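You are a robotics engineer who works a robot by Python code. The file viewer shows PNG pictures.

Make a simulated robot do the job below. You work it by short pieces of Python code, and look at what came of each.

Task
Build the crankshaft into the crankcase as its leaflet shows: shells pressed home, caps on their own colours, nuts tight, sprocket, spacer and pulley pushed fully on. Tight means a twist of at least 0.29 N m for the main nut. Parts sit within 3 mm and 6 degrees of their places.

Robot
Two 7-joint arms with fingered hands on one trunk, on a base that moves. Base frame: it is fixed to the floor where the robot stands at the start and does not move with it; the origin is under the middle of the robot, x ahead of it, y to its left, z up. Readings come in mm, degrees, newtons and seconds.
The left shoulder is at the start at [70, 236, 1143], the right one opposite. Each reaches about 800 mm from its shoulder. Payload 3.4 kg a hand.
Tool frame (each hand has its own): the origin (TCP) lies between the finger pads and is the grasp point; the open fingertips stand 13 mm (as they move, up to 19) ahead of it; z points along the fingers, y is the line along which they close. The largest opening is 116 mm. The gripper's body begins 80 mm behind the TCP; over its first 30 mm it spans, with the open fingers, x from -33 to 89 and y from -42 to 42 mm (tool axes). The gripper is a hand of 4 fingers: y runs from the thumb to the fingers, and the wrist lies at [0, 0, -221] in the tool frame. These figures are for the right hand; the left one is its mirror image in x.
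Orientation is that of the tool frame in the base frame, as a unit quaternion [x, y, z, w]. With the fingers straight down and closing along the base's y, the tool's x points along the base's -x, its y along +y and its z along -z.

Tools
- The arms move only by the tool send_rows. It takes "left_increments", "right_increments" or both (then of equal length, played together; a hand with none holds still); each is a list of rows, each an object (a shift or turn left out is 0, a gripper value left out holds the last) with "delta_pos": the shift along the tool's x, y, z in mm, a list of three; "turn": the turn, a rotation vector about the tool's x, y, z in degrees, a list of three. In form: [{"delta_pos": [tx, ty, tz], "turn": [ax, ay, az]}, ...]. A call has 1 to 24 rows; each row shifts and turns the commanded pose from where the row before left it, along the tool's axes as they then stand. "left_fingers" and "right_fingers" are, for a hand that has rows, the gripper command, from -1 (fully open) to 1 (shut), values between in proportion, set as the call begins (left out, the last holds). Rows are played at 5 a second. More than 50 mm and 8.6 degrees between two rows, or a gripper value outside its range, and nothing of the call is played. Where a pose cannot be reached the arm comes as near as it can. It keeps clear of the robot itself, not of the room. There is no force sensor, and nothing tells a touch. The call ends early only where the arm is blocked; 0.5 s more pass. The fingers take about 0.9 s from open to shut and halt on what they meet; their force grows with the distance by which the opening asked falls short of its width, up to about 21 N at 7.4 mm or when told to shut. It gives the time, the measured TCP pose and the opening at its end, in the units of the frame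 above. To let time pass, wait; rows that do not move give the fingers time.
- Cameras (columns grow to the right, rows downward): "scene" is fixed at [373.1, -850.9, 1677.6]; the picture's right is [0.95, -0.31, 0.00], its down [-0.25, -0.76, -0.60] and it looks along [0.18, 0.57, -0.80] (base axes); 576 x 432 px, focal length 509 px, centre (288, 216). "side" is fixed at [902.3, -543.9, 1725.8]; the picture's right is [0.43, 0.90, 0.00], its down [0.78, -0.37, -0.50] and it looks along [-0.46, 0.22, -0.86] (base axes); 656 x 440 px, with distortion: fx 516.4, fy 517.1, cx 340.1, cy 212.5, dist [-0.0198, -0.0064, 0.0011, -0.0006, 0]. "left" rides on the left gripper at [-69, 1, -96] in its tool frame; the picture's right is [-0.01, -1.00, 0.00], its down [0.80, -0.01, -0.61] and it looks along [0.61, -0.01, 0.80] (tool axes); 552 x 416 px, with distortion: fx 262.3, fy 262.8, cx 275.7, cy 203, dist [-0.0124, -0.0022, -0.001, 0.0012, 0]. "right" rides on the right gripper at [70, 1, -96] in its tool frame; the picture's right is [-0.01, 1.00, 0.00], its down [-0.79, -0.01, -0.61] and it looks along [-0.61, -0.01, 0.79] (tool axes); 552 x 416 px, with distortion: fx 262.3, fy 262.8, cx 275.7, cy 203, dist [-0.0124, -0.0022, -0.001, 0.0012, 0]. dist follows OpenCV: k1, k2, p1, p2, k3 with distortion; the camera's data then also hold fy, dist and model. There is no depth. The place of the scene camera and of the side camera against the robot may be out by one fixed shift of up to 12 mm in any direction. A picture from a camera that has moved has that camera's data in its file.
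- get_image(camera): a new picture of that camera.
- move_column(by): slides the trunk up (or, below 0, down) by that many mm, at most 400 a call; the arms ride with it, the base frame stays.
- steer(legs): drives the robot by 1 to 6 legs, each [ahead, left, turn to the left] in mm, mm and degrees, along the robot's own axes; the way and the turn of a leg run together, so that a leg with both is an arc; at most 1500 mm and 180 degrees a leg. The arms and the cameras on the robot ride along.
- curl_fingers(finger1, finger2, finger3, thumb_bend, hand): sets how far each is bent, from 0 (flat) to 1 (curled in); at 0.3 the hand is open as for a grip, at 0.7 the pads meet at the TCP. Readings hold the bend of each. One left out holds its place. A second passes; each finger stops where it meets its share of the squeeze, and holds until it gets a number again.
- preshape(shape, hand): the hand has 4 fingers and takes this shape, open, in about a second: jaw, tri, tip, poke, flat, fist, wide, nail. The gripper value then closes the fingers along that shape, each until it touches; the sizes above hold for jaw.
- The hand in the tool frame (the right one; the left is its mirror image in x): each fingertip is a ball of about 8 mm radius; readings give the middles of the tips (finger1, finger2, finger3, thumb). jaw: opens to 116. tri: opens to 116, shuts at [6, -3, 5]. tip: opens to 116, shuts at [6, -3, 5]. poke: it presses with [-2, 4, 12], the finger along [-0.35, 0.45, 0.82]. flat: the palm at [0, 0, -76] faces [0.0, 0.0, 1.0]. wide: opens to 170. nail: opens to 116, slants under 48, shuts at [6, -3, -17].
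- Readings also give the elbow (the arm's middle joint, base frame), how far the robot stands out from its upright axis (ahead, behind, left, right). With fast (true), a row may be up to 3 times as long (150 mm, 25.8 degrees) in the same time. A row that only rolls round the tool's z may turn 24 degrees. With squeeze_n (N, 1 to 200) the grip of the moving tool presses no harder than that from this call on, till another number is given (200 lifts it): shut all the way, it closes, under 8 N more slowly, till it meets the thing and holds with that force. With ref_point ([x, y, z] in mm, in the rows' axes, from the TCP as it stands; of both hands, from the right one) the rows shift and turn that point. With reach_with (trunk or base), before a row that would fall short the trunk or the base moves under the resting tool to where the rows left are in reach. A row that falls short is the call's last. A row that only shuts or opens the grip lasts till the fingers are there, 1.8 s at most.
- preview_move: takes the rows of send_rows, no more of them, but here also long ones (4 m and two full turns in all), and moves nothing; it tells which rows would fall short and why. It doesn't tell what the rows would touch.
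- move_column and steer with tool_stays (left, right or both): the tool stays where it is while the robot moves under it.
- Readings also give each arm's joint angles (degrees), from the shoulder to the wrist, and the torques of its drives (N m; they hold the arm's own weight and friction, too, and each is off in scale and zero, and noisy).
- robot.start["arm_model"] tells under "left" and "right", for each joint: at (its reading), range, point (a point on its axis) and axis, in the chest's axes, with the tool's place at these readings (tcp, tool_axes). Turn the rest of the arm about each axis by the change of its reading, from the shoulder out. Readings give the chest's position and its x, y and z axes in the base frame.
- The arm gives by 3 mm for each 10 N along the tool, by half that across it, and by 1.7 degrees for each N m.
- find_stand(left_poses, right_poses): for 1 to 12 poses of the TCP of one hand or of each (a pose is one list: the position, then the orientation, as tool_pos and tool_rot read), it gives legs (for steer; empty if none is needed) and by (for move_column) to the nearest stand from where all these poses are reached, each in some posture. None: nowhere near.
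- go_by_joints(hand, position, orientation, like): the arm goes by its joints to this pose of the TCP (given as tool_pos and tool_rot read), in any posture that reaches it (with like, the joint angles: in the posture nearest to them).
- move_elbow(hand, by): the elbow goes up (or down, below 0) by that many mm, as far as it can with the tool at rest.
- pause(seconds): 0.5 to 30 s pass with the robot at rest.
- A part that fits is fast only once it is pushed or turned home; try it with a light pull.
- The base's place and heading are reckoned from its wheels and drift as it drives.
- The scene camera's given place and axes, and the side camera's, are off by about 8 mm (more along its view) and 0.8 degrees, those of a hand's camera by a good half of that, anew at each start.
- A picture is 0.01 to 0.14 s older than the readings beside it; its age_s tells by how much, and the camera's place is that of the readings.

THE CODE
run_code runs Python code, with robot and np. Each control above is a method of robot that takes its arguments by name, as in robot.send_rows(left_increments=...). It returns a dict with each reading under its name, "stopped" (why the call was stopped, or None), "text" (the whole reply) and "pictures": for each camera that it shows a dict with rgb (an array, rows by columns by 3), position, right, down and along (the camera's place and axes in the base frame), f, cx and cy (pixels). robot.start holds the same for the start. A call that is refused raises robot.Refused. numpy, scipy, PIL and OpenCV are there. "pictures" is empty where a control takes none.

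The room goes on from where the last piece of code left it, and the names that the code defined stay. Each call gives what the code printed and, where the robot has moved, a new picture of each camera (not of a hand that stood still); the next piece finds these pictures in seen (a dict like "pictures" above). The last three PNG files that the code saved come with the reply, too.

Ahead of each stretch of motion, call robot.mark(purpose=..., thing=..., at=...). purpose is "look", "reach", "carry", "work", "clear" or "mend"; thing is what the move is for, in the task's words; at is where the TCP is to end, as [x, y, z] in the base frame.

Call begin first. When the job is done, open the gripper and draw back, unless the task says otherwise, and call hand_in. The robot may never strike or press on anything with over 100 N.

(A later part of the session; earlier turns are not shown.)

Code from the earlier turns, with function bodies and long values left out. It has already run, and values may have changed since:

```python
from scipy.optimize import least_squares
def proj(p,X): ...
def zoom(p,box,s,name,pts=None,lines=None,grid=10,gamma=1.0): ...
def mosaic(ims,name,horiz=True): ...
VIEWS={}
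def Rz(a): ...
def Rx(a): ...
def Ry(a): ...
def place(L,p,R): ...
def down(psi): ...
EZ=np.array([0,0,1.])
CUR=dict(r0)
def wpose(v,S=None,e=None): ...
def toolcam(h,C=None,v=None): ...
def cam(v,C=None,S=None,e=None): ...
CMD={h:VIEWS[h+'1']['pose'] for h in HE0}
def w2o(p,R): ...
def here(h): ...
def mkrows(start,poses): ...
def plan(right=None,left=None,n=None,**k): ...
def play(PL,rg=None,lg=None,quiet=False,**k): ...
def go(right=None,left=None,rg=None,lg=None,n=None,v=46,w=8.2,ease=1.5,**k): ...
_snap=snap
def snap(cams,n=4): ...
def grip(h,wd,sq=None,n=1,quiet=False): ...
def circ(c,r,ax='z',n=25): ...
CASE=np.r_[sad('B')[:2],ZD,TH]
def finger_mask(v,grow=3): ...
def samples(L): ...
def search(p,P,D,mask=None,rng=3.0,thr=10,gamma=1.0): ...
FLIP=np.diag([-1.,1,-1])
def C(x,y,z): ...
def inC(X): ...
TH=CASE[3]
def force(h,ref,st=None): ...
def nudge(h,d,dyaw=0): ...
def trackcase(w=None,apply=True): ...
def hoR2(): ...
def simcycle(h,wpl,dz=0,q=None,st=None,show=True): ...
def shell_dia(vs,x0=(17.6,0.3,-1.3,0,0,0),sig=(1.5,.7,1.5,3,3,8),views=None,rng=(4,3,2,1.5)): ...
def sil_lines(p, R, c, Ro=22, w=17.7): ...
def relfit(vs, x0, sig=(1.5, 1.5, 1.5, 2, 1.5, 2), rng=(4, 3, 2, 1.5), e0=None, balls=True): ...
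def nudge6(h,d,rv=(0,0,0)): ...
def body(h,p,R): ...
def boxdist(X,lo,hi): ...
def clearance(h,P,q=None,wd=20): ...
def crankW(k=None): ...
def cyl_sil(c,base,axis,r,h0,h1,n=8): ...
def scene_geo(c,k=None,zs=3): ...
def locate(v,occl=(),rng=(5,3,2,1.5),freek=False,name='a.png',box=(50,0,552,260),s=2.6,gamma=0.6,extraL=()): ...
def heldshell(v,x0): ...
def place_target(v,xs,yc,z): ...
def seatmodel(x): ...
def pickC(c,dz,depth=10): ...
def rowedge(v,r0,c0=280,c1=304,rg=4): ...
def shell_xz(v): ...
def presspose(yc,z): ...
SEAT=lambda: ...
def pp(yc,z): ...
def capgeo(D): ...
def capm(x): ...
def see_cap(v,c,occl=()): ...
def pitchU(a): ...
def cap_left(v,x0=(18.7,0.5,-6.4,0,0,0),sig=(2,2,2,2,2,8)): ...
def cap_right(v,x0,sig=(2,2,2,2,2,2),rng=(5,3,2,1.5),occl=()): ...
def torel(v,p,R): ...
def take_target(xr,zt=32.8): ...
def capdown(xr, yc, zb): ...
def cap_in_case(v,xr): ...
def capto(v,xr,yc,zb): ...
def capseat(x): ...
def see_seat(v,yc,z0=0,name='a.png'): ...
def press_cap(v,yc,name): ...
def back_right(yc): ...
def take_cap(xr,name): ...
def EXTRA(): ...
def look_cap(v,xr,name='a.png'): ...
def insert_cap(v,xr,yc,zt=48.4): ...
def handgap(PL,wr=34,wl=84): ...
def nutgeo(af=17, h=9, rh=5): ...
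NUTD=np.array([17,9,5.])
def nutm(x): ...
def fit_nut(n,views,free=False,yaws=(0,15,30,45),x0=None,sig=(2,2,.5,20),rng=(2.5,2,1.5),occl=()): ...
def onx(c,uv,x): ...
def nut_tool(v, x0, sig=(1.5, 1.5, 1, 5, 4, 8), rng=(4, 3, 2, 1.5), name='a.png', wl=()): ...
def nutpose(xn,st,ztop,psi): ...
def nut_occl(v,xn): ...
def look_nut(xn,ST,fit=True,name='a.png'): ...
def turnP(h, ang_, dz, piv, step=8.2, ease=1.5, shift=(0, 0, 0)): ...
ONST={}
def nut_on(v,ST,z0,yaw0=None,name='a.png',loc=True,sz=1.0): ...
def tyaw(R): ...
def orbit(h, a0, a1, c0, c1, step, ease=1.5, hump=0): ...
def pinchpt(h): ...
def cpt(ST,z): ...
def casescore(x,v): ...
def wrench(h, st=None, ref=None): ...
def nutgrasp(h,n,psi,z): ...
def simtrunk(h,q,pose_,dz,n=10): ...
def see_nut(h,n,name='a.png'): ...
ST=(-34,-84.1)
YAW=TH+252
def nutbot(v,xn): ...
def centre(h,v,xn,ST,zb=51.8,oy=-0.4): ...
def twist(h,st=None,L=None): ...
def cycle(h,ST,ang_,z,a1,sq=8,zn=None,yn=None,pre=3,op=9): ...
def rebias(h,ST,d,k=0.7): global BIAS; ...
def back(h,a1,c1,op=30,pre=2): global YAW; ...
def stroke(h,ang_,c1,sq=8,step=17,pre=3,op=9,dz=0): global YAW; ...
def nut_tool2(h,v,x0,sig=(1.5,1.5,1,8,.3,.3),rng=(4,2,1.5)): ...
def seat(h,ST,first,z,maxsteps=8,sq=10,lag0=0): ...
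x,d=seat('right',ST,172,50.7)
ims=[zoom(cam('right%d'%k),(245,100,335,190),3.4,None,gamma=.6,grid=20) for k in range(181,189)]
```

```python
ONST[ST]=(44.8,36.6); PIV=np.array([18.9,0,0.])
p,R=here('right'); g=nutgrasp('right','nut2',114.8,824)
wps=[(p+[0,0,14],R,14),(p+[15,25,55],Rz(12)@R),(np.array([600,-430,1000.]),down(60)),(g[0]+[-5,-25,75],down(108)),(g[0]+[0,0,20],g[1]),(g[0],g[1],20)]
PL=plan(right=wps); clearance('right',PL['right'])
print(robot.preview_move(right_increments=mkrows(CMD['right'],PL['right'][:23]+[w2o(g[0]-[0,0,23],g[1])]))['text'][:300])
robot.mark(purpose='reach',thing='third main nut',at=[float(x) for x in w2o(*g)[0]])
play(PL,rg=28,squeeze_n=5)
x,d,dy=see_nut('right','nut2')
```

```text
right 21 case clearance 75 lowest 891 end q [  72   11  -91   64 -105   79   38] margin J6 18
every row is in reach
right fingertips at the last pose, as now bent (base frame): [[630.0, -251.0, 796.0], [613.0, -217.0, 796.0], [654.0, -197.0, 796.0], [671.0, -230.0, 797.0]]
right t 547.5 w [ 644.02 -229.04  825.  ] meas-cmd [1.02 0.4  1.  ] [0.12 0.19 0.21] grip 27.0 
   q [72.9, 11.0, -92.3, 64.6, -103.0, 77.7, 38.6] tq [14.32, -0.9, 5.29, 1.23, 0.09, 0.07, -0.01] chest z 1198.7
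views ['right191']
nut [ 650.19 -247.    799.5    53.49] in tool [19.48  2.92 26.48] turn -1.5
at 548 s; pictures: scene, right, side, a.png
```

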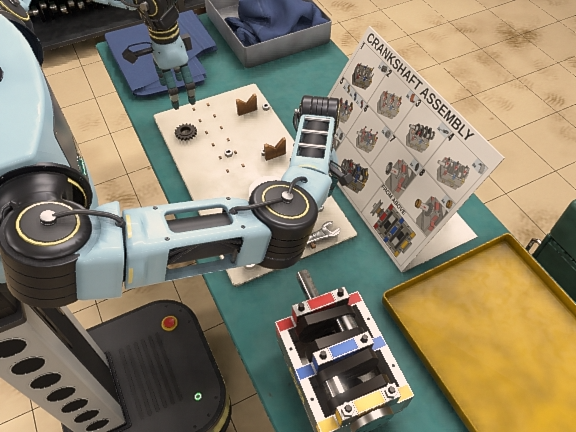

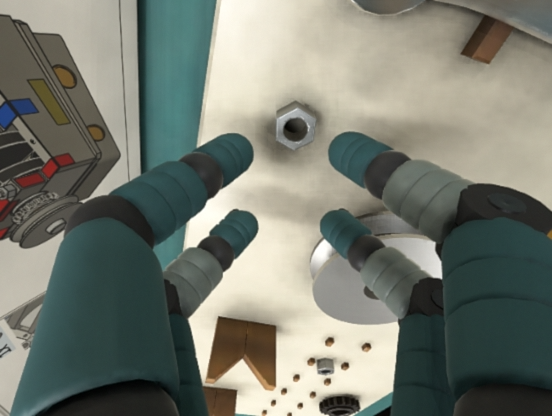

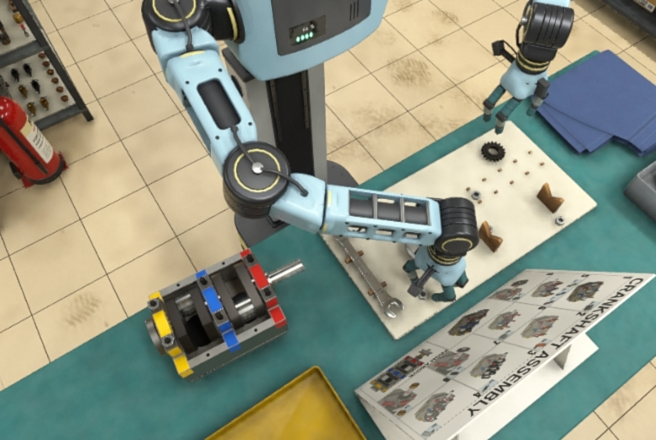

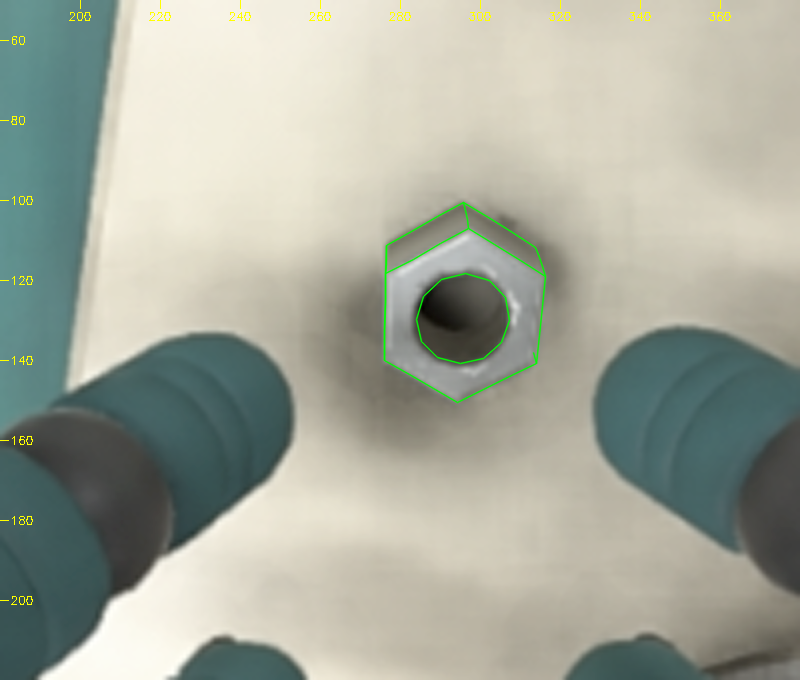

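```python
def pick(h,n,d,dy,zt=3.4):
    s=1 if h=='right' else -1; p,R=here(h); R2=Rz(dy)@R; t=p+R@(d-[0,0,zt])-R2@(PIV*s); ref=dict(CUR)
    go(**{h:[(t+[0,0,11],R2,12),(t,R2,7)]}); force(h,ref)
    x2,d,dy=see_nut(h,n,'b.png')
    return d,dy
def lift(h):
    s=1 if h=='right' else -1
    grip(h,7,sq=5,n=2); p,R=here(h)
    robot.mark(purpose='carry',thing='main nut',at=[float(x) for x in w2o(C(ST[0],ST[1],66),down(0))[0]])
    go(**{h:[(p+[0,0,24],R,8)]}); v=snap([h])[0]; xn=nut_tool2(h,v,[19.3*s,0,3.6,0,0,0],sig=(1.5,1.5,.3,6,1,1)); print('nut in tool',xn)
    c=toolcam(h,v=v); c['rgb']=VIEWS[v]['pic']['rgb']; L=place(nutgeo(*NUTD)[0],xn[:3],FLIP@Ry(xn[5])@Rx(xn[4])@Rz(xn[3])); u=proj(c,xn[None,:3])[0]
    zoom(c,(u[0]-60,u[1]-55,u[0]+60,u[1]+45),6,'a.png',gamma=.7,grid=20,lines=[proj(c,l) for l in L[0:18:3]+[L[18]]]); return xn
d,dy=pick('right','nut2',d,dy)
ST=(34,0.0)
if abs(d[0]-PIV[0])<1.3 and abs(d[1])<2.5 and d[2]<4.6: xn=lift('right')
```

```text
right t 548.8 w [ 640.42 -229.29  804.1 ] meas-cmd [-0.64  1.68  3.18] [ 0.1  -0.06  0.59] grip 27.0 
   q [70.9, 10.4, -93.3, 63.0, -104.1, 75.5, 39.3] tq [10.64, 0.44, 3.0, 1.39, 0.11, 0.12, 0.07] chest z 1200.1
   push on the world F [-4.9  -4.11 -6.09] M [ 0.86 -1.06 -0.08]
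views ['right192']
nut [ 650.46 -246.79  799.5    52.56] in tool [20.25 -0.87  5.05] turn -1.4
at 549 s; pictures: scene, right, side, b.png
```

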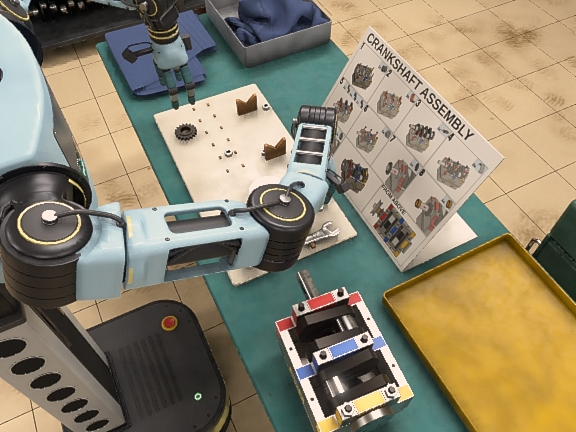

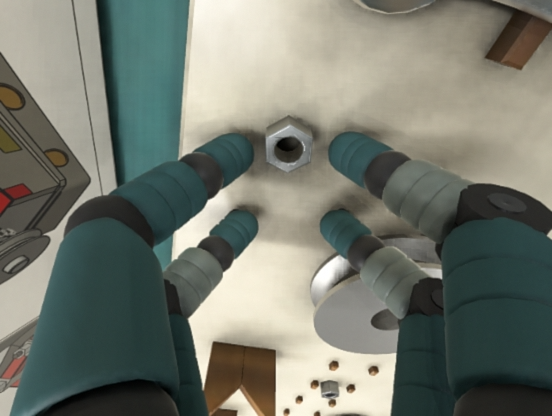

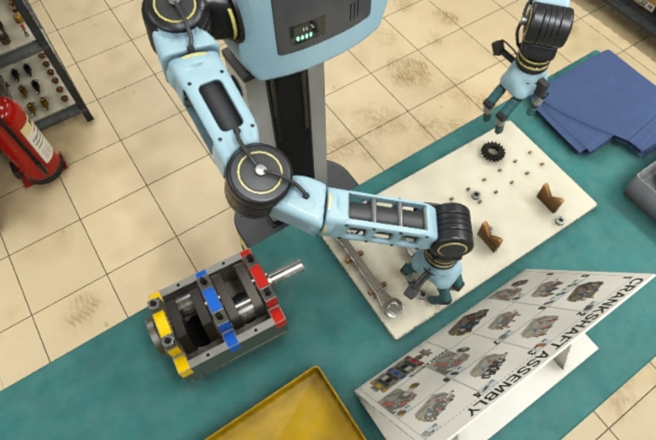

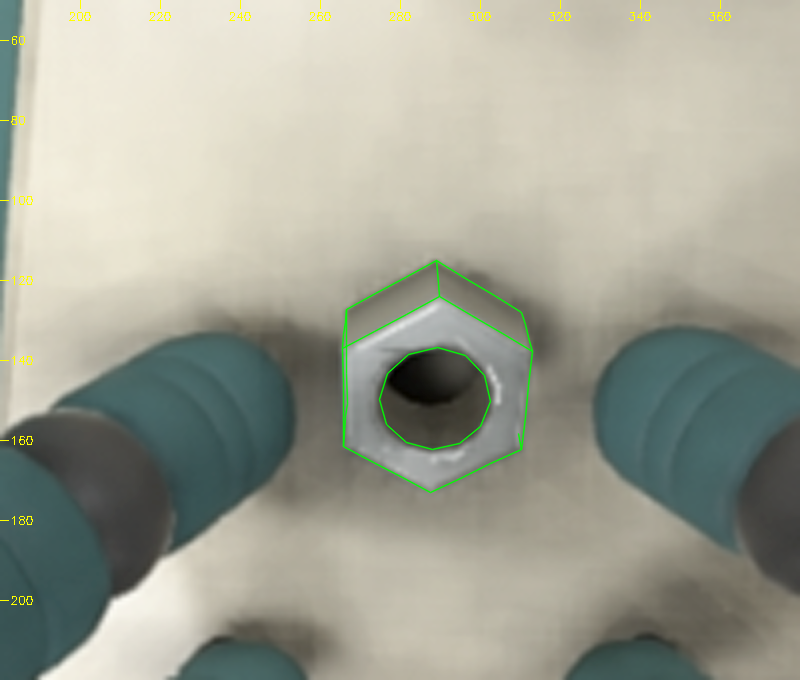

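```python
go(right=[nudge('right',[1.7,-0.5,-1.0],-1)],n=1)
xn=lift('right')
```

```text
right t 549.3 w [ 640.61 -229.7   804.  ] meas-cmd [-1.59  2.63  2.08] [ 0.19 -0.13  0.6 ] grip 27.6 
   q [70.8, 10.5, -93.3, 63.1, -104.2, 75.4, 40.1] tq [11.16, 2.2, 3.0, -0.25, -0.44, 0.32, 0.07] chest z 1198.9
right t 550.2 w [ 642.79 -231.62  803.1 ] meas-cmd [0.61 0.73 1.18] [-0.03 -0.25  0.6 ] grip 15.7 
   q [70.8, 10.6, -93.3, 63.1, -104.3, 75.4, 40.3] tq [12.19, -0.11, 3.58, 1.29, 0.13, 0.19, 0.07] chest z 1200.2
   tips [[19.7, 13.8, 4.3], [-18.9, 8.4, 1.4], [-18.4, -9.5, 1.5], [19.6, -15.1, 3.9]]
right t 551.6 w [ 641.69 -231.51  824.9 ] meas-cmd [-0.49  0.83 -1.02] [ 0.1  -0.06  0.6 ] grip 14.9 
   q [72.9, 12.2, -92.4, 66.6, -103.3, 77.9, 41.6] tq [14.58, 0.02, 5.31, 1.57, 0.07, 0.1, 0.0] chest z 1200.3
views ['right193']
nut in tool [18.89 -0.3   3.54 -1.67 -0.02 -0.22]
at 552 s; pictures: scene, right, side, a.png
```

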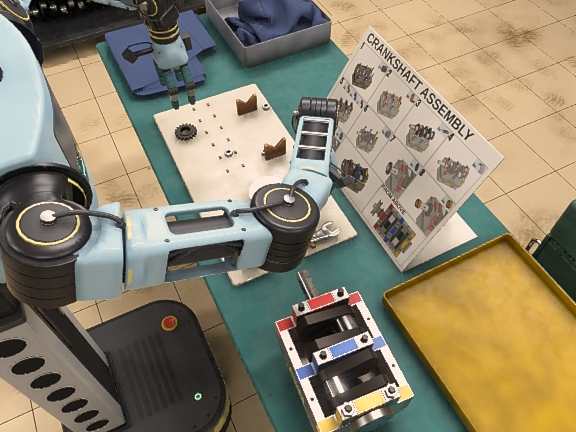

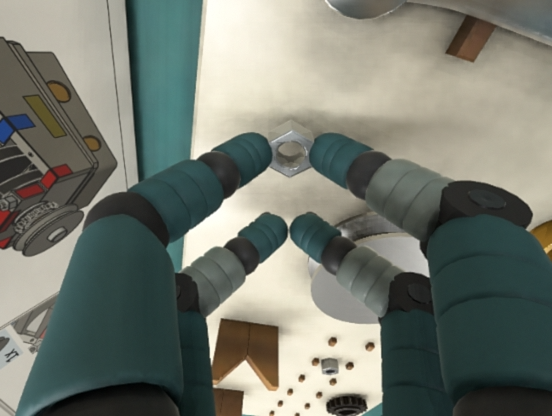

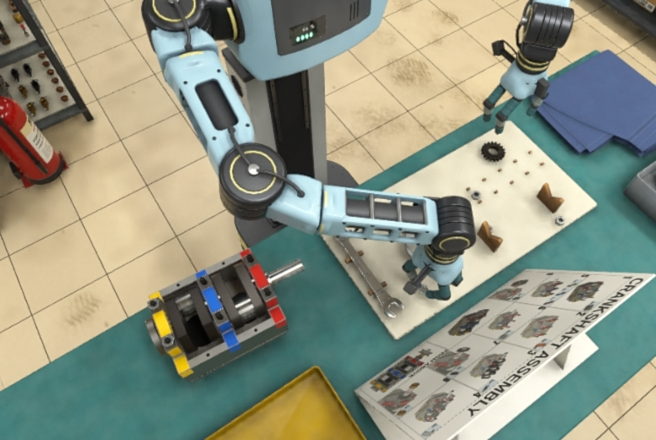

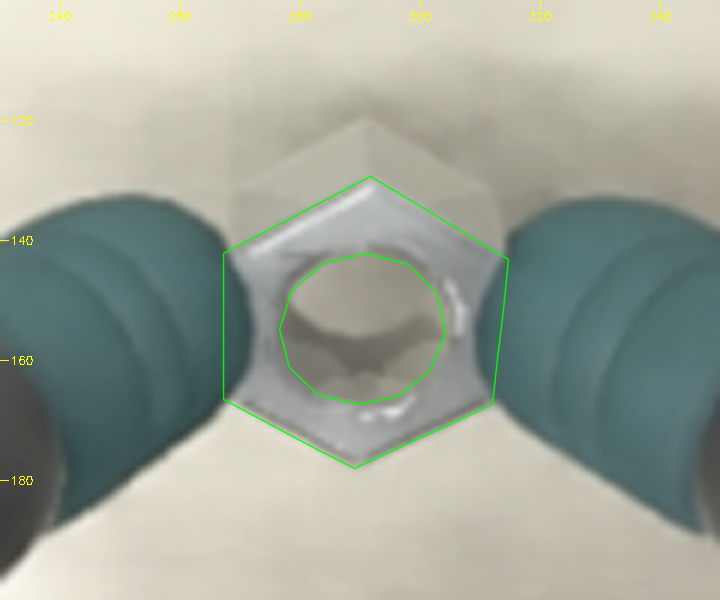

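```python
YAW=TH+268
p,R=here('right'); hv=nutpose(xn,(ST[0]-2.3,ST[1]-0.5),63,YAW)
wps=[(p+[-8,-20,75],down(130)),(np.array([615,-430,1005.]),down(190)),(hv[0]+[8,45,42],down(YAW-30)),(hv[0]+[0,0,12],hv[1]),(hv[0],hv[1],10)]
PL=plan(right=wps,w=11); Q=clearance('right',PL['right'])
robot.mark(purpose='carry',thing='third main nut',at=[float(x) for x in PL['right'][-1][0]])
play(PL,fast=True)
def look_nut(xn,ST,fit=True,name='a.png',h='right',n=4):
    v=snap([h],n)[0]
    if fit: xn=nut_tool2(h,v,xn,sig=(1,1,.3,5,1,1)); print('nut in tool',xn)
    oc=nut_occl(v,xn)+sum([place(nutgeo(*NUTD)[1],C(s[0],s[1],ONST[s][0]),Rz(TH+ONST[s][1])) for s in ONST],[])
    locate(v,oc,name=None); tp,tR=wpose(v); R=tR@FLIP@Ry(xn[5])@Rx(xn[4])@Rz(xn[3]); pc=tp+tR@xn[:3]
    print('nut bottom off the stud',inC(pc-R[:,2]*9.3)-[ST[0],ST[1],0])
    L=place(nutgeo(*NUTD)[0],pc,R); c=cam(v); u=proj(c,pc[None])[0]; box=(u[0]-45,u[1]-52,u[0]+45,u[1]+38)
    a=zoom(c,box,7,None,gamma=.6,grid=20); b=zoom(c,box,7,None,gamma=.6,grid=20,lines=[proj(c,l) for l in L[0:18:3]+[L[18],circ([0,0,-9],5.1)@R.T+pc]]+[proj(c,circ([ST[0],ST[1],50.6],4.2)@Rz(TH).T+CASE[:3])])
    mosaic([a,b],name); return v,xn
v,xn=look_nut(xn,ST)
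```

```text
right 18 case clearance 82 lowest 907 end q [  84   86  -87  109  -91   88 -151] margin J6 20
right t 556.2 w [ 584.62 -622.22  966.2 ] meas-cmd [2.29 0.16 0.35] [0.08 0.24 0.32] grip 14.8 
   q [80.7, 86.1, -82.1, 109.4, -90.9, 88.9, -150.2] tq [7.69, 1.62, 6.36, 0.63, 0.07, 0.06, 0.06] chest z 1199.1
views ['right194']
nut in tool [19.11 -0.12  3.53 -0.88  0.3  -0.18]
right194 n 175 med 0.44 eps [ 0.26 -0.34 -0.08 -0.03  0.04 -0.08] crank 
tool in case [ 33.74 -19.08  67.61] [ -0.11   0.29 -91.83] cmd [ 31.34 -19.39  66.54]
nut bottom off the stud [ 0.22  0.02 54.82]
at 556 s; pictures: scene, right, side, a.png
```

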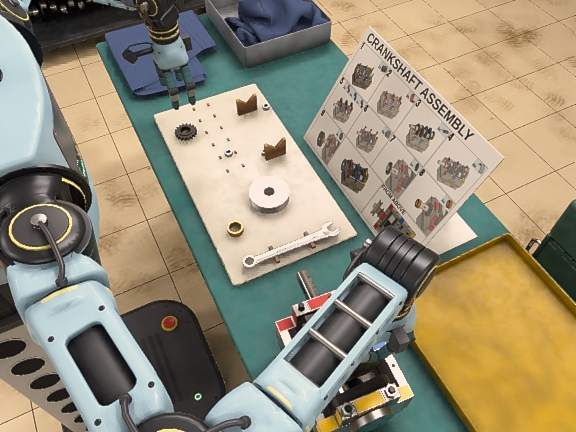

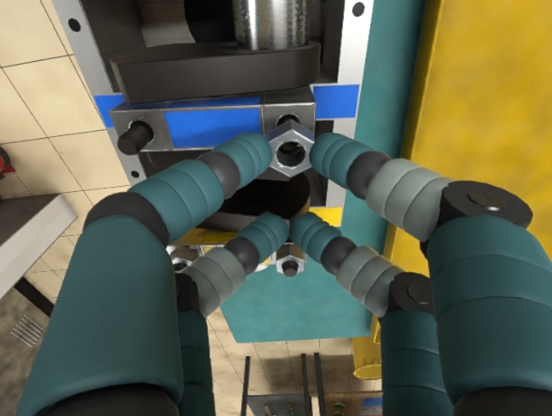

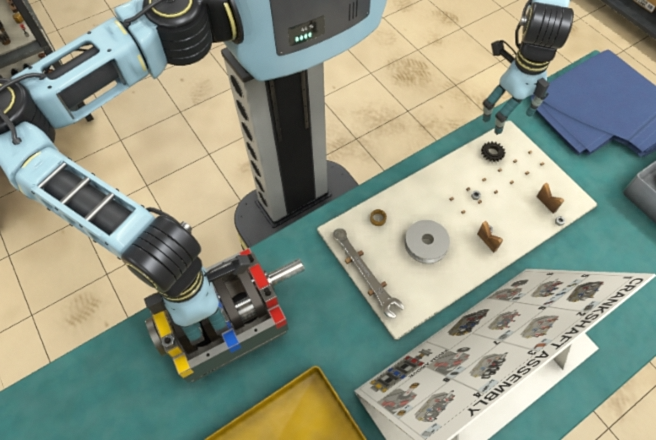

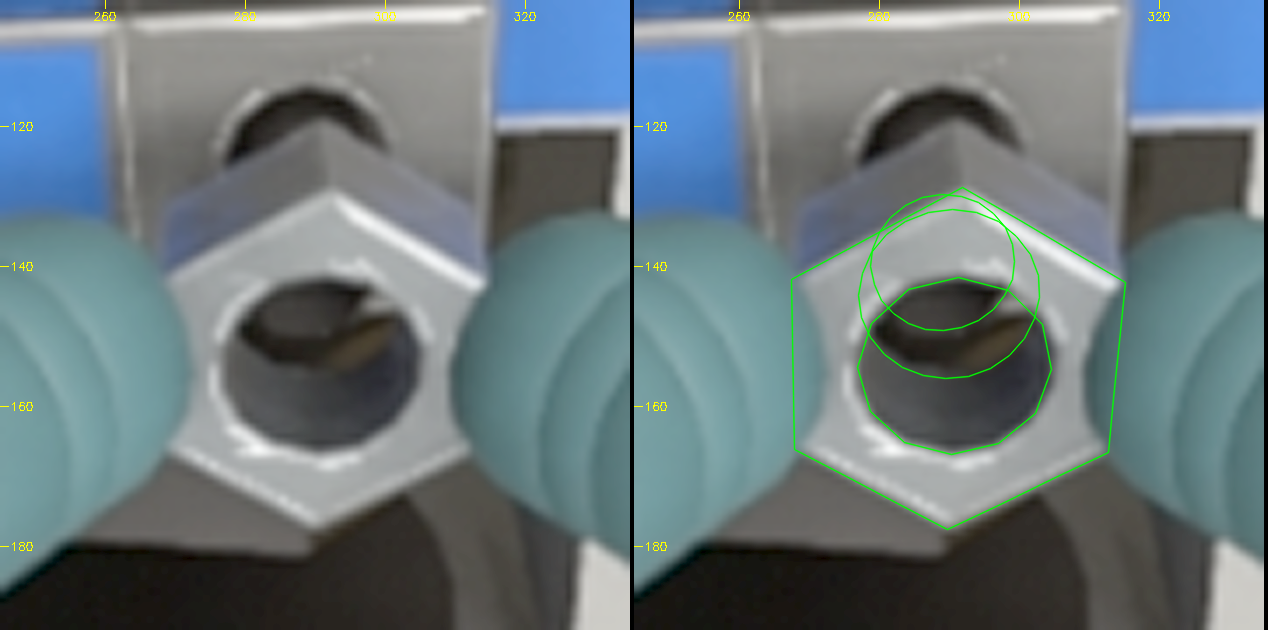

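```python
p,R=here('right'); d=Rz(TH)@np.array([-0.2,-0.3,0]); ref=dict(CUR)
go(right=[(p+d+[0,0,-4],R,4),(p+d+[0,0,-15.3],R,3.5)],ease=0.6); print(wrench('right'),CUR['right_fingertips']); force('right',ref)
v=snap(['right'],2)[0]; zoom(cam(v),(245,100,335,190),7,'a.png',gamma=.6,grid=20)
```

```text
right t 557.5 w [ 584.31 -622.41  953.  ] meas-cmd [2.16 0.28 2.45] [0.16 0.17 0.32] grip 14.8 
   q [79.1, 85.8, -83.0, 109.1, -91.9, 86.6, -150.2] tq [6.23, 1.2, 5.17, 0.37, 0.12, -0.35, 0.01] chest z 1199.5
[-0.24  0.28  0.01] [[19.7, 13.8, 4.3], [-18.9, 8.4, 1.4], [-18.4, -7.9, 1.7], [19.6, -15.1, 3.9]]
   push on the world F [ 1.77 -0.11 -5.09] M [0.29 0.07 0.05]
views ['right195']
at 558 s; pictures: scene, right, side, a.png
```

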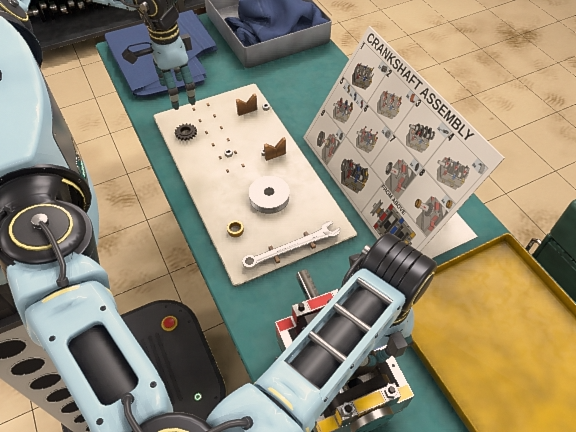

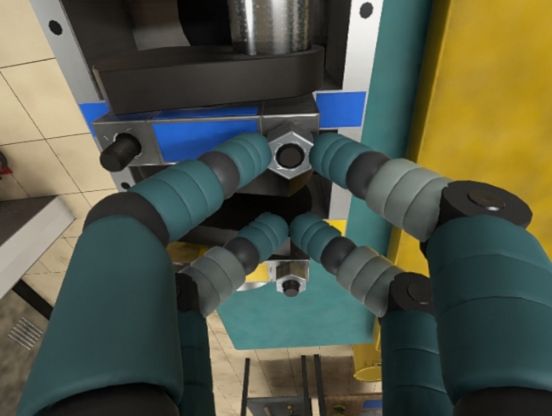

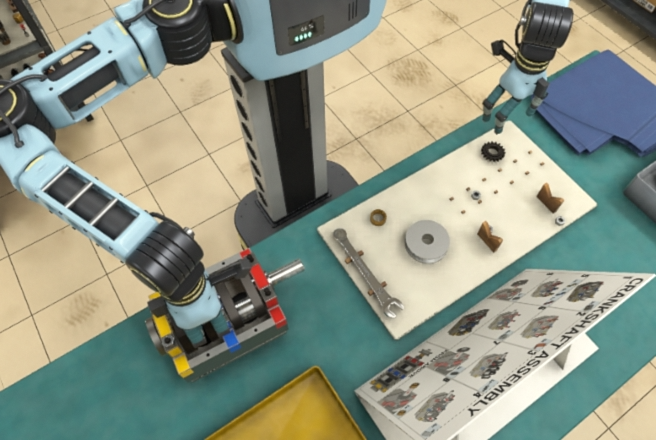

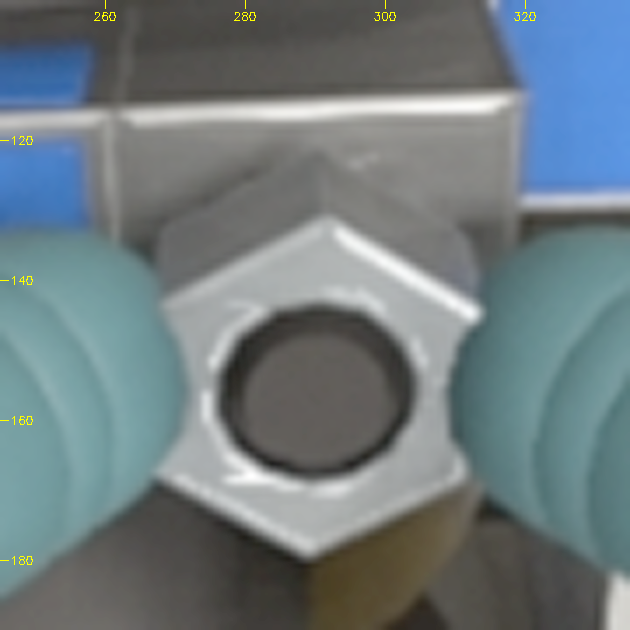

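```python
p,R=here('right'); BIAS=inC(p+R@[18.7,0,0])[:2]-ST; print(BIAS); Y0=YAW-TH-1
robot.mark(purpose='work',thing='third main nut',at=[float(x) for x in CMD['right'][0]])
x,d=cycle('right',ST,300,51.8,YAW+4,sq=5,zn=47.9,pre=0,op=7)
```

```text
[-2.21 -1.  ]
right t 562.1 w [ 601.93 -613.34  950.9 ] meas-cmd [ 3.68 -0.32 -0.22] [ 0.11 -0.03  0.43] grip 14.5 
   q [77.4, 81.8, -81.0, 105.7, -92.6, 87.0, 150.2] tq [8.64, 2.7, 6.92, 0.52, -0.06, -0.48, 0.1] chest z 1199.8
right t 566.8 w [ 585.91 -622.33  950.9 ] meas-cmd [ 2.44  0.48 -3.22] [ 0.25 -0.07  0.21] grip 31.0 
   q [84.0, 86.0, -88.3, 109.0, -91.6, 85.8, -154.8] tq [7.46, 1.01, 5.88, 0.31, 0.12, 0.05, 0.01] chest z 1199.7
twist at the stroke end 0.07 [[19.7, 13.8, 4.3], [-18.9, 8.4, 1.4], [-18.4, -7.9, 1.7], [19.6, -15.1, 3.9]]
views ['right196', 'side196']
case moved [-0.36  2.3   0.   -0.16]
right196 n 206 med 0.45 eps [-0.02  1.58  0.16  0.02 -0.1  -0.02] crank 
tool in case [ 34.81 -19.79  52.78] [  0.42   0.15 -87.53] cmd [ 32.73 -22.11  54.8 ]
nut on stud: off -0.03 -0.90 top 48.07 yaw 38.1 (score 29); in tool [18.88 -0.05  4.83] turn in the tool 5.6
at 567 s; pictures: scene, right, side, a.png
```

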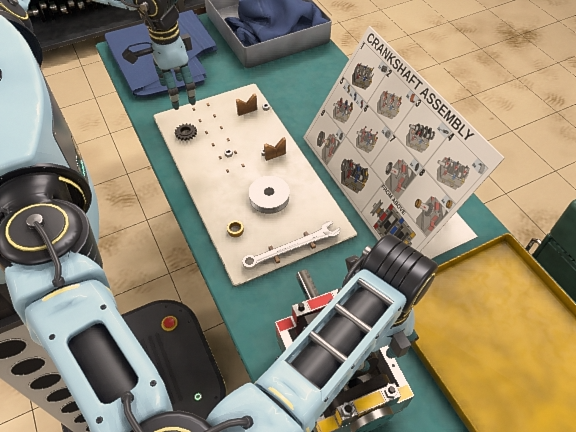

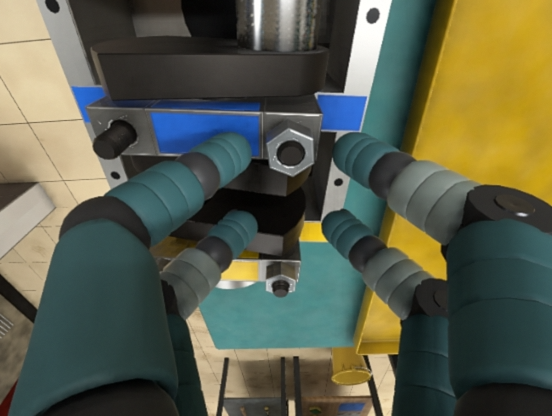

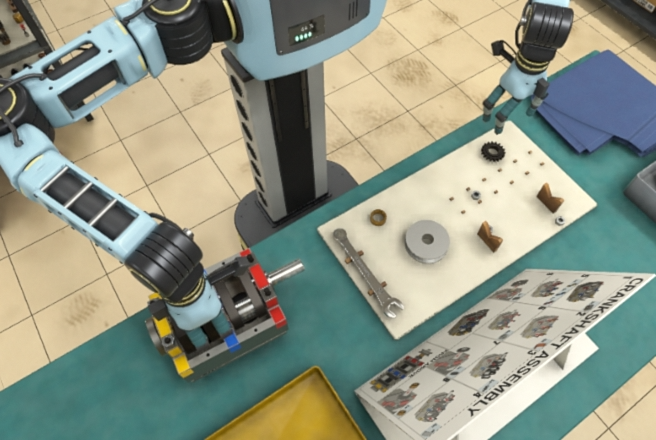

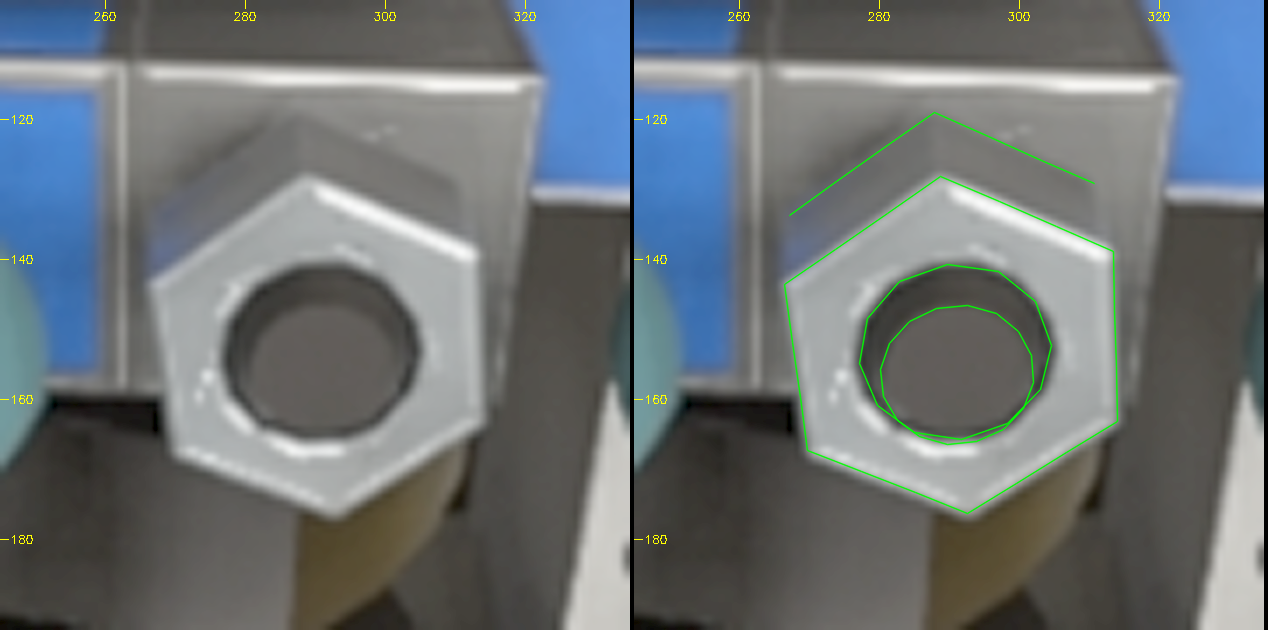

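```python
def stroke(h,ang_,c1,sq=8,step=17,pre=3,op=9,dz=0,dyaw=0):
    global YAW
    c0=pinchpt(h); YAW+=dyaw; R=down(YAW); P=[w2o(c1-R@(PIV*(1 if h=='right' else -1)),R)]*pre
    P+=orbit(h,YAW,YAW-ang_,c1 if pre else c0,c1+EZ*dz,step); YAW-=ang_
    return play({h:P},fast=True,squeeze_n=sq,**{h[0]+'g':op})
def cycle(h,ST,ang_,z,a1,sq=8,zn=None,yn=None,pre=3,op=9,dyaw=0):
    c1=cpt(ST,z); stroke(h,ang_,c1,sq=sq,pre=pre,op=op,dyaw=dyaw); st=dict(CUR)
    back(h,a1,c1); print('twist at the stroke end %.2f'%twist(h,st),'side',wrench(h,st)[:2]/0.225,st[h+'_fingertips'],'now',wrench(h))
    vs=snap([h,'side']); trackcase(vs[1]); return nut_on(vs[0],ST,zn,yn)
def lagof(x): return (x[3]-(YAW-TH)+30)%60-30
TOT=289; rebias('right',ST,d,0.8); y1=x[3]
x,d=cycle('right',ST,305,51.3,YAW+lagof(x),zn=46.8,dyaw=lagof(x)); TOT+=300-((x[3]-y1+30)%60-30); print('total',TOT,'lag',lagof(x))
```

```text
bias [-2.02 -3.24]
right t 572.0 w [ 600.34 -612.42  948.2 ] meas-cmd [ 1.42 -0.86 -2.42] [0.27 0.18 0.57] grip 12.2 
   q [78.2, 81.7, -82.6, 105.7, -92.6, 86.2, 145.3] tq [8.0, 2.34, 6.53, 0.68, -0.03, -0.52, 0.08] chest z 1202.8
right t 576.7 w [ 587.63 -621.55  951.9 ] meas-cmd [ 2.26  0.99 -1.72] [0.16 0.02 0.49] grip 30.3 
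   q [71.5, 85.1, -75.6, 108.4, -92.6, 86.6, -160.4] tq [7.31, 2.98, 6.18, 0.5, 0.0, 0.0, -0.02] chest z 1202.7
twist at the stroke end 0.05 side [-1.81 -1.45] [[18.8, 14.3, 4.5], [-19.0, 6.0, 2.2], [-19.0, -7.2, 1.0], [19.1, -14.3, 4.0]] now [ 0.    0.   -0.02]
views ['right197', 'side197']
case moved [ 0.12  0.82 -0.   -0.02]
right197 n 219 med 0.52 eps [ 1.19  2.81 -0.47 -0.05 -0.07 -0.21] crank 
tool in case [ 37.32 -19.25  52.04] [  0.1    0.1  -81.68] cmd [ 34.46 -22.76  54.3 ]
nut on stud: off -0.06 -0.71 top 47.27 yaw 37.7 (score 28); in tool [18.82 -0.66  4.81] turn in the tool -0.6
total 589.3477534979737 lag -0.3714887523967718
at 577 s; pictures: scene, right, side, a.png
```

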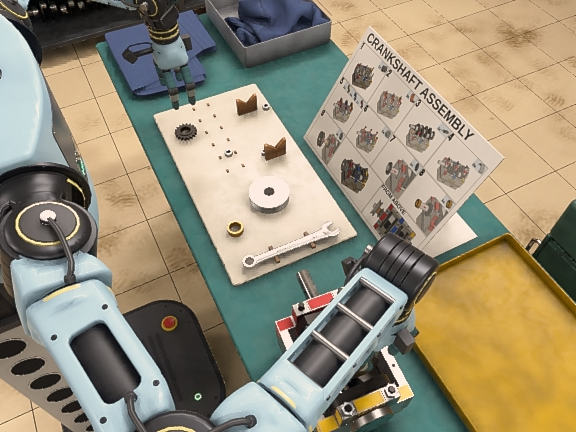

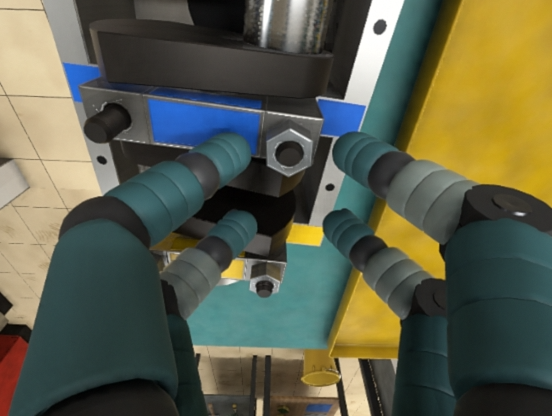

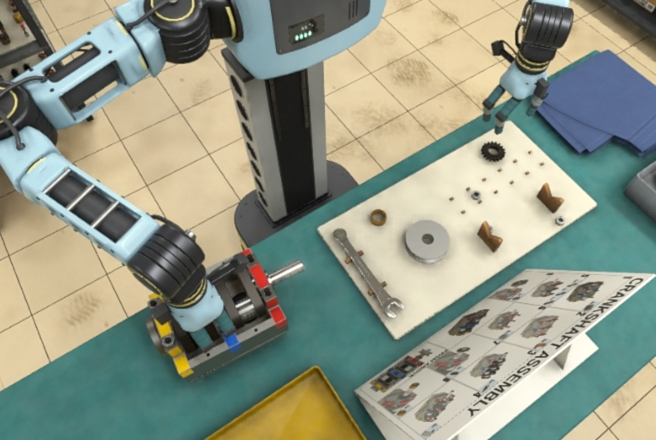

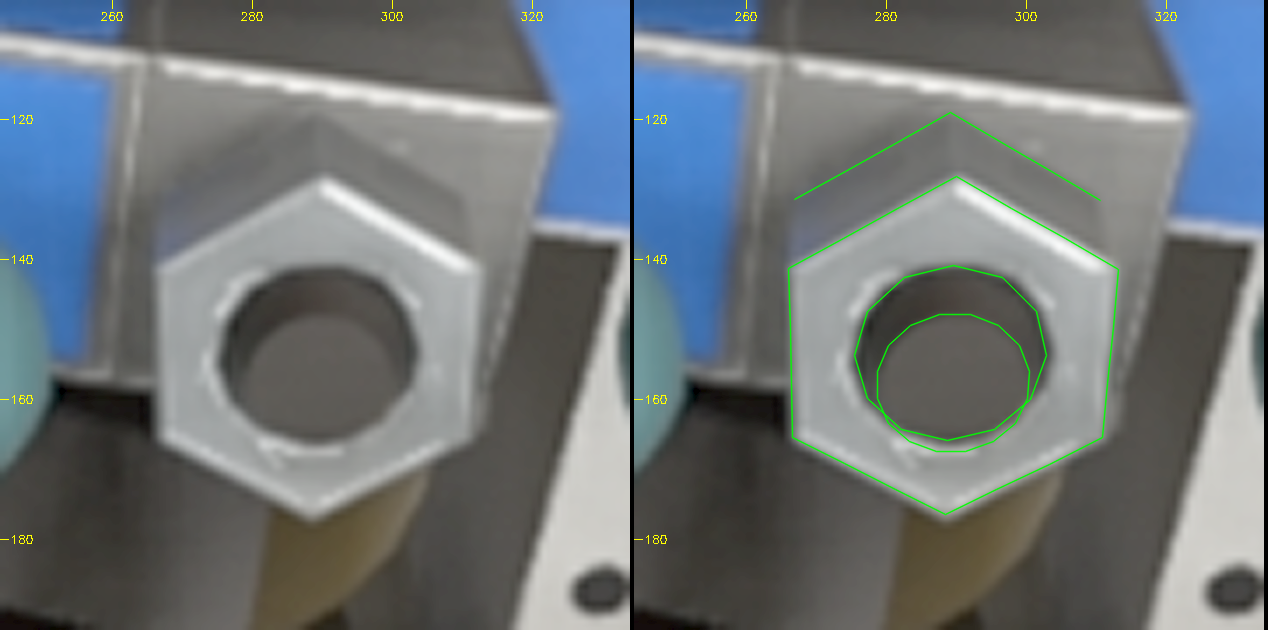

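```python
rebias('right',ST,d,0.6); y1=x[3]
x,d=cycle('right',ST,305,52.0,YAW-60,zn=45.7,dyaw=lagof(x)); TOT+=300-((x[3]-y1+30)%60-30); print('total',TOT,'lag',lagof(x))
```

```text
bias [-2.58 -4.14]
right t 582.0 w [ 602.48 -609.34  950.  ] meas-cmd [ 3.95  2.48 -1.32] [0.25 0.07 0.36] grip 11.0 
   q [66.1, 81.2, -69.5, 105.8, -94.1, 87.9, 145.8] tq [8.18, 6.38, 6.71, -0.37, -0.73, 0.21, 0.02] chest z 1202.9
right t 585.9 w [ 568.58 -617.31  952.8 ] meas-cmd [ 1.53 -0.67 -1.52] [0.02 0.25 0.75] grip 31.1 
   q [62.0, 87.9, -67.0, 113.1, -92.7, 85.9, -98.9] tq [6.62, 4.73, 5.91, 0.51, 0.05, -0.01, -0.02] chest z 1205.8
twist at the stroke end 0.07 side [ 2.6  -2.16] [[19.1, 15.5, 5.3], [-19.6, 12.7, 4.9], [-18.4, -13.5, 4.8], [19.0, -13.5, 4.2]] now [ 0.05  0.02 -0.02]
views ['right198', 'side198']
case moved [0.05 1.91 0.   0.24]
right198 n 268 med 0.46 eps [ 0.33  2.41 -1.46 -0.03 -0.07 -0.23] crank 
tool in case [ 19.01 -15.28  52.57] [  -0.23    0.12 -141.59] cmd [ 16.3  -17.77  55.  ]
nut on stud: off 0.11 -0.31 top 47.02 yaw 35.9 (score 24); in tool [21.14 -2.34  5.51] turn in the tool -2.5
total 891.1250713167833 lag -1.9071195070825695
at 586 s; pictures: scene, right, side, a.png
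```

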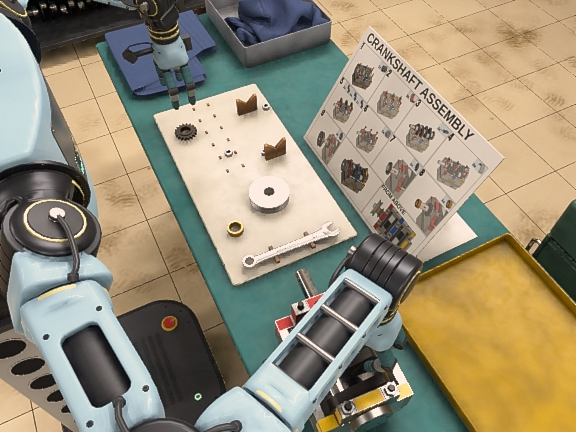

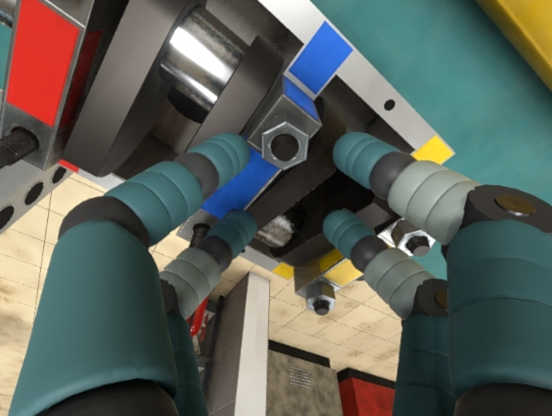

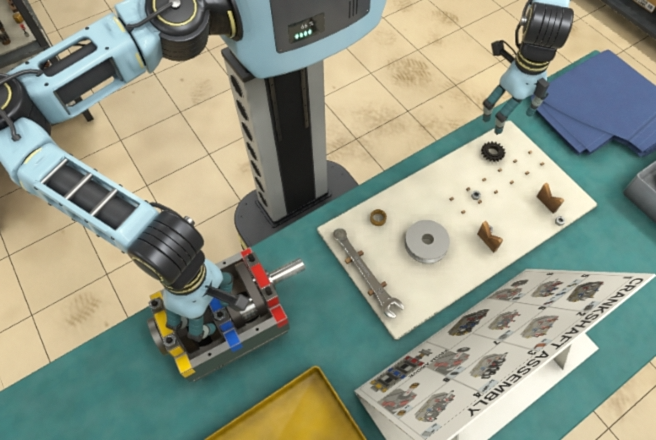

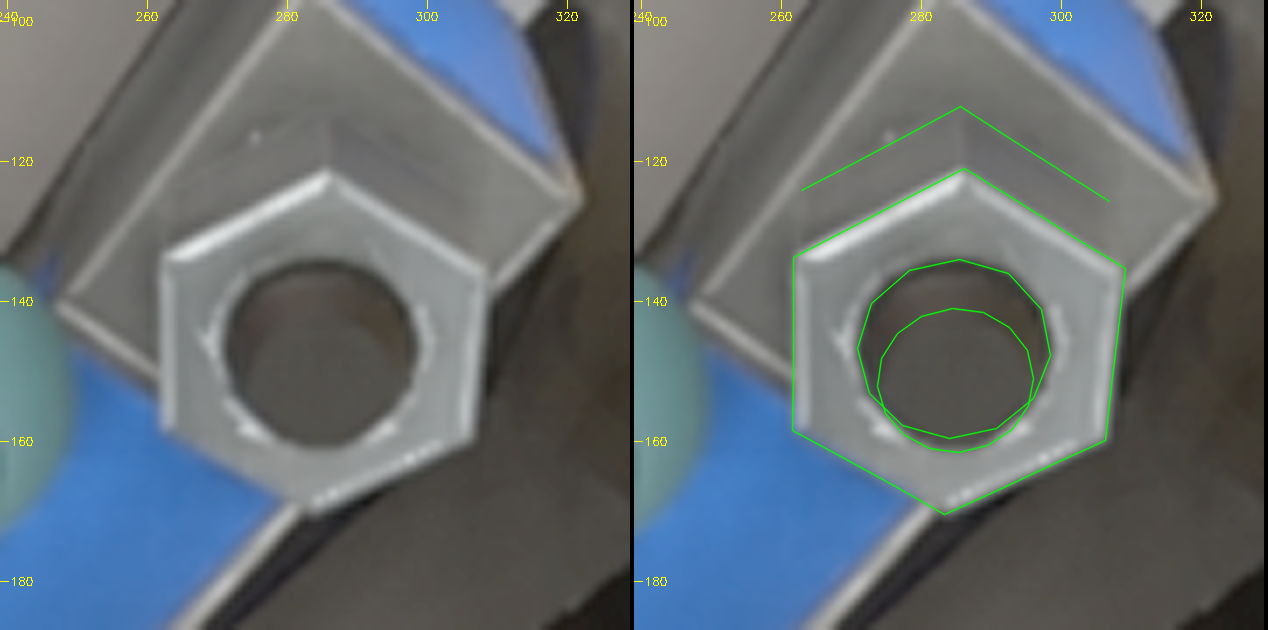

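```python
def last(h,ST,x,d,TOT,z,goal=1100):
    rebias(h,ST,d,1.0); c1=cpt(ST,z); y1=x[3]; a=goal-TOT+6
    stroke(h,a,c1,sq=8,dyaw=lagof(x)); st=dict(CUR); w=snap([h],1)[0]
    p,R=here(h); play({h:[CMD[h],w2o(p+EZ*2,R),w2o(p+EZ*5,R)]},**{h[0]+'g':30})
    print('twist at the end %.2f'%twist(h,st),'side',wrench(h,st)[:2]/0.225,st[h+'_fingertips'])
    zoom(cam(w),(240,100,340,200) if h=='right' else (212,100,312,200),4,'b.png',gamma=.6,grid=20)
    vs=snap([h,'side']); trackcase(vs[1]); x,d=nut_on(vs[0],ST,44.9,None,sz=0.5)
    e=a-12; e+=((y1-x[3]-e)+30)%60-30; print('total',TOT+e); return x,d,TOT+e
x,d,TOT=last('right',ST,x,d,TOT,51.8)
```

```text
bias [-2.43 -2.95]
right t 590.1 w [ 603.92 -598.76  950.  ] meas-cmd [ 3.71  0.62 -1.12] [0.11 0.12 0.8 ] grip 11.0 
   q [61.1, 79.1, -63.9, 106.3, -95.6, 89.2, 118.8] tq [7.9, 3.45, 6.11, 1.48, 0.6, -0.15, 0.12] chest z 1206.0
views ['right199']
right t 591.8 w [ 603.1  -600.05  956.9 ] meas-cmd [ 2.91 -0.68  0.78] [0.22 0.13 0.8 ] grip 31.1 
   q [61.5, 79.4, -63.4, 106.5, -95.1, 89.9, 118.7] tq [8.54, 4.98, 6.23, 0.61, 0.1, 0.09, 0.0] chest z 1206.0
twist at the end 0.07 side [-2.65  0.7 ] [[19.0, 14.4, 3.5], [-18.5, 7.2, 2.7], [-18.9, -5.3, 3.0], [18.7, -14.2, 5.4]]
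views ['right200', 'side200']
case moved [0.01 0.02 0.   0.12]
right200 n 93 med 0.52 eps [-0.69  0.23  1.32 -0.02  0.02  0.03] crank 
tool in case [52.44 -3.46 58.72] [0.16 0.16 1.8 ] cmd [50.44 -2.73 56.8 ]
nut on stud: off -0.98 0.09 top 44.57 yaw 25.6 (score 15); in tool [19.26  4.11 14.21] turn in the tool 23.8
total 1081.4226168456103
at 592 s; pictures: scene, right, side, b.png, a.png
```

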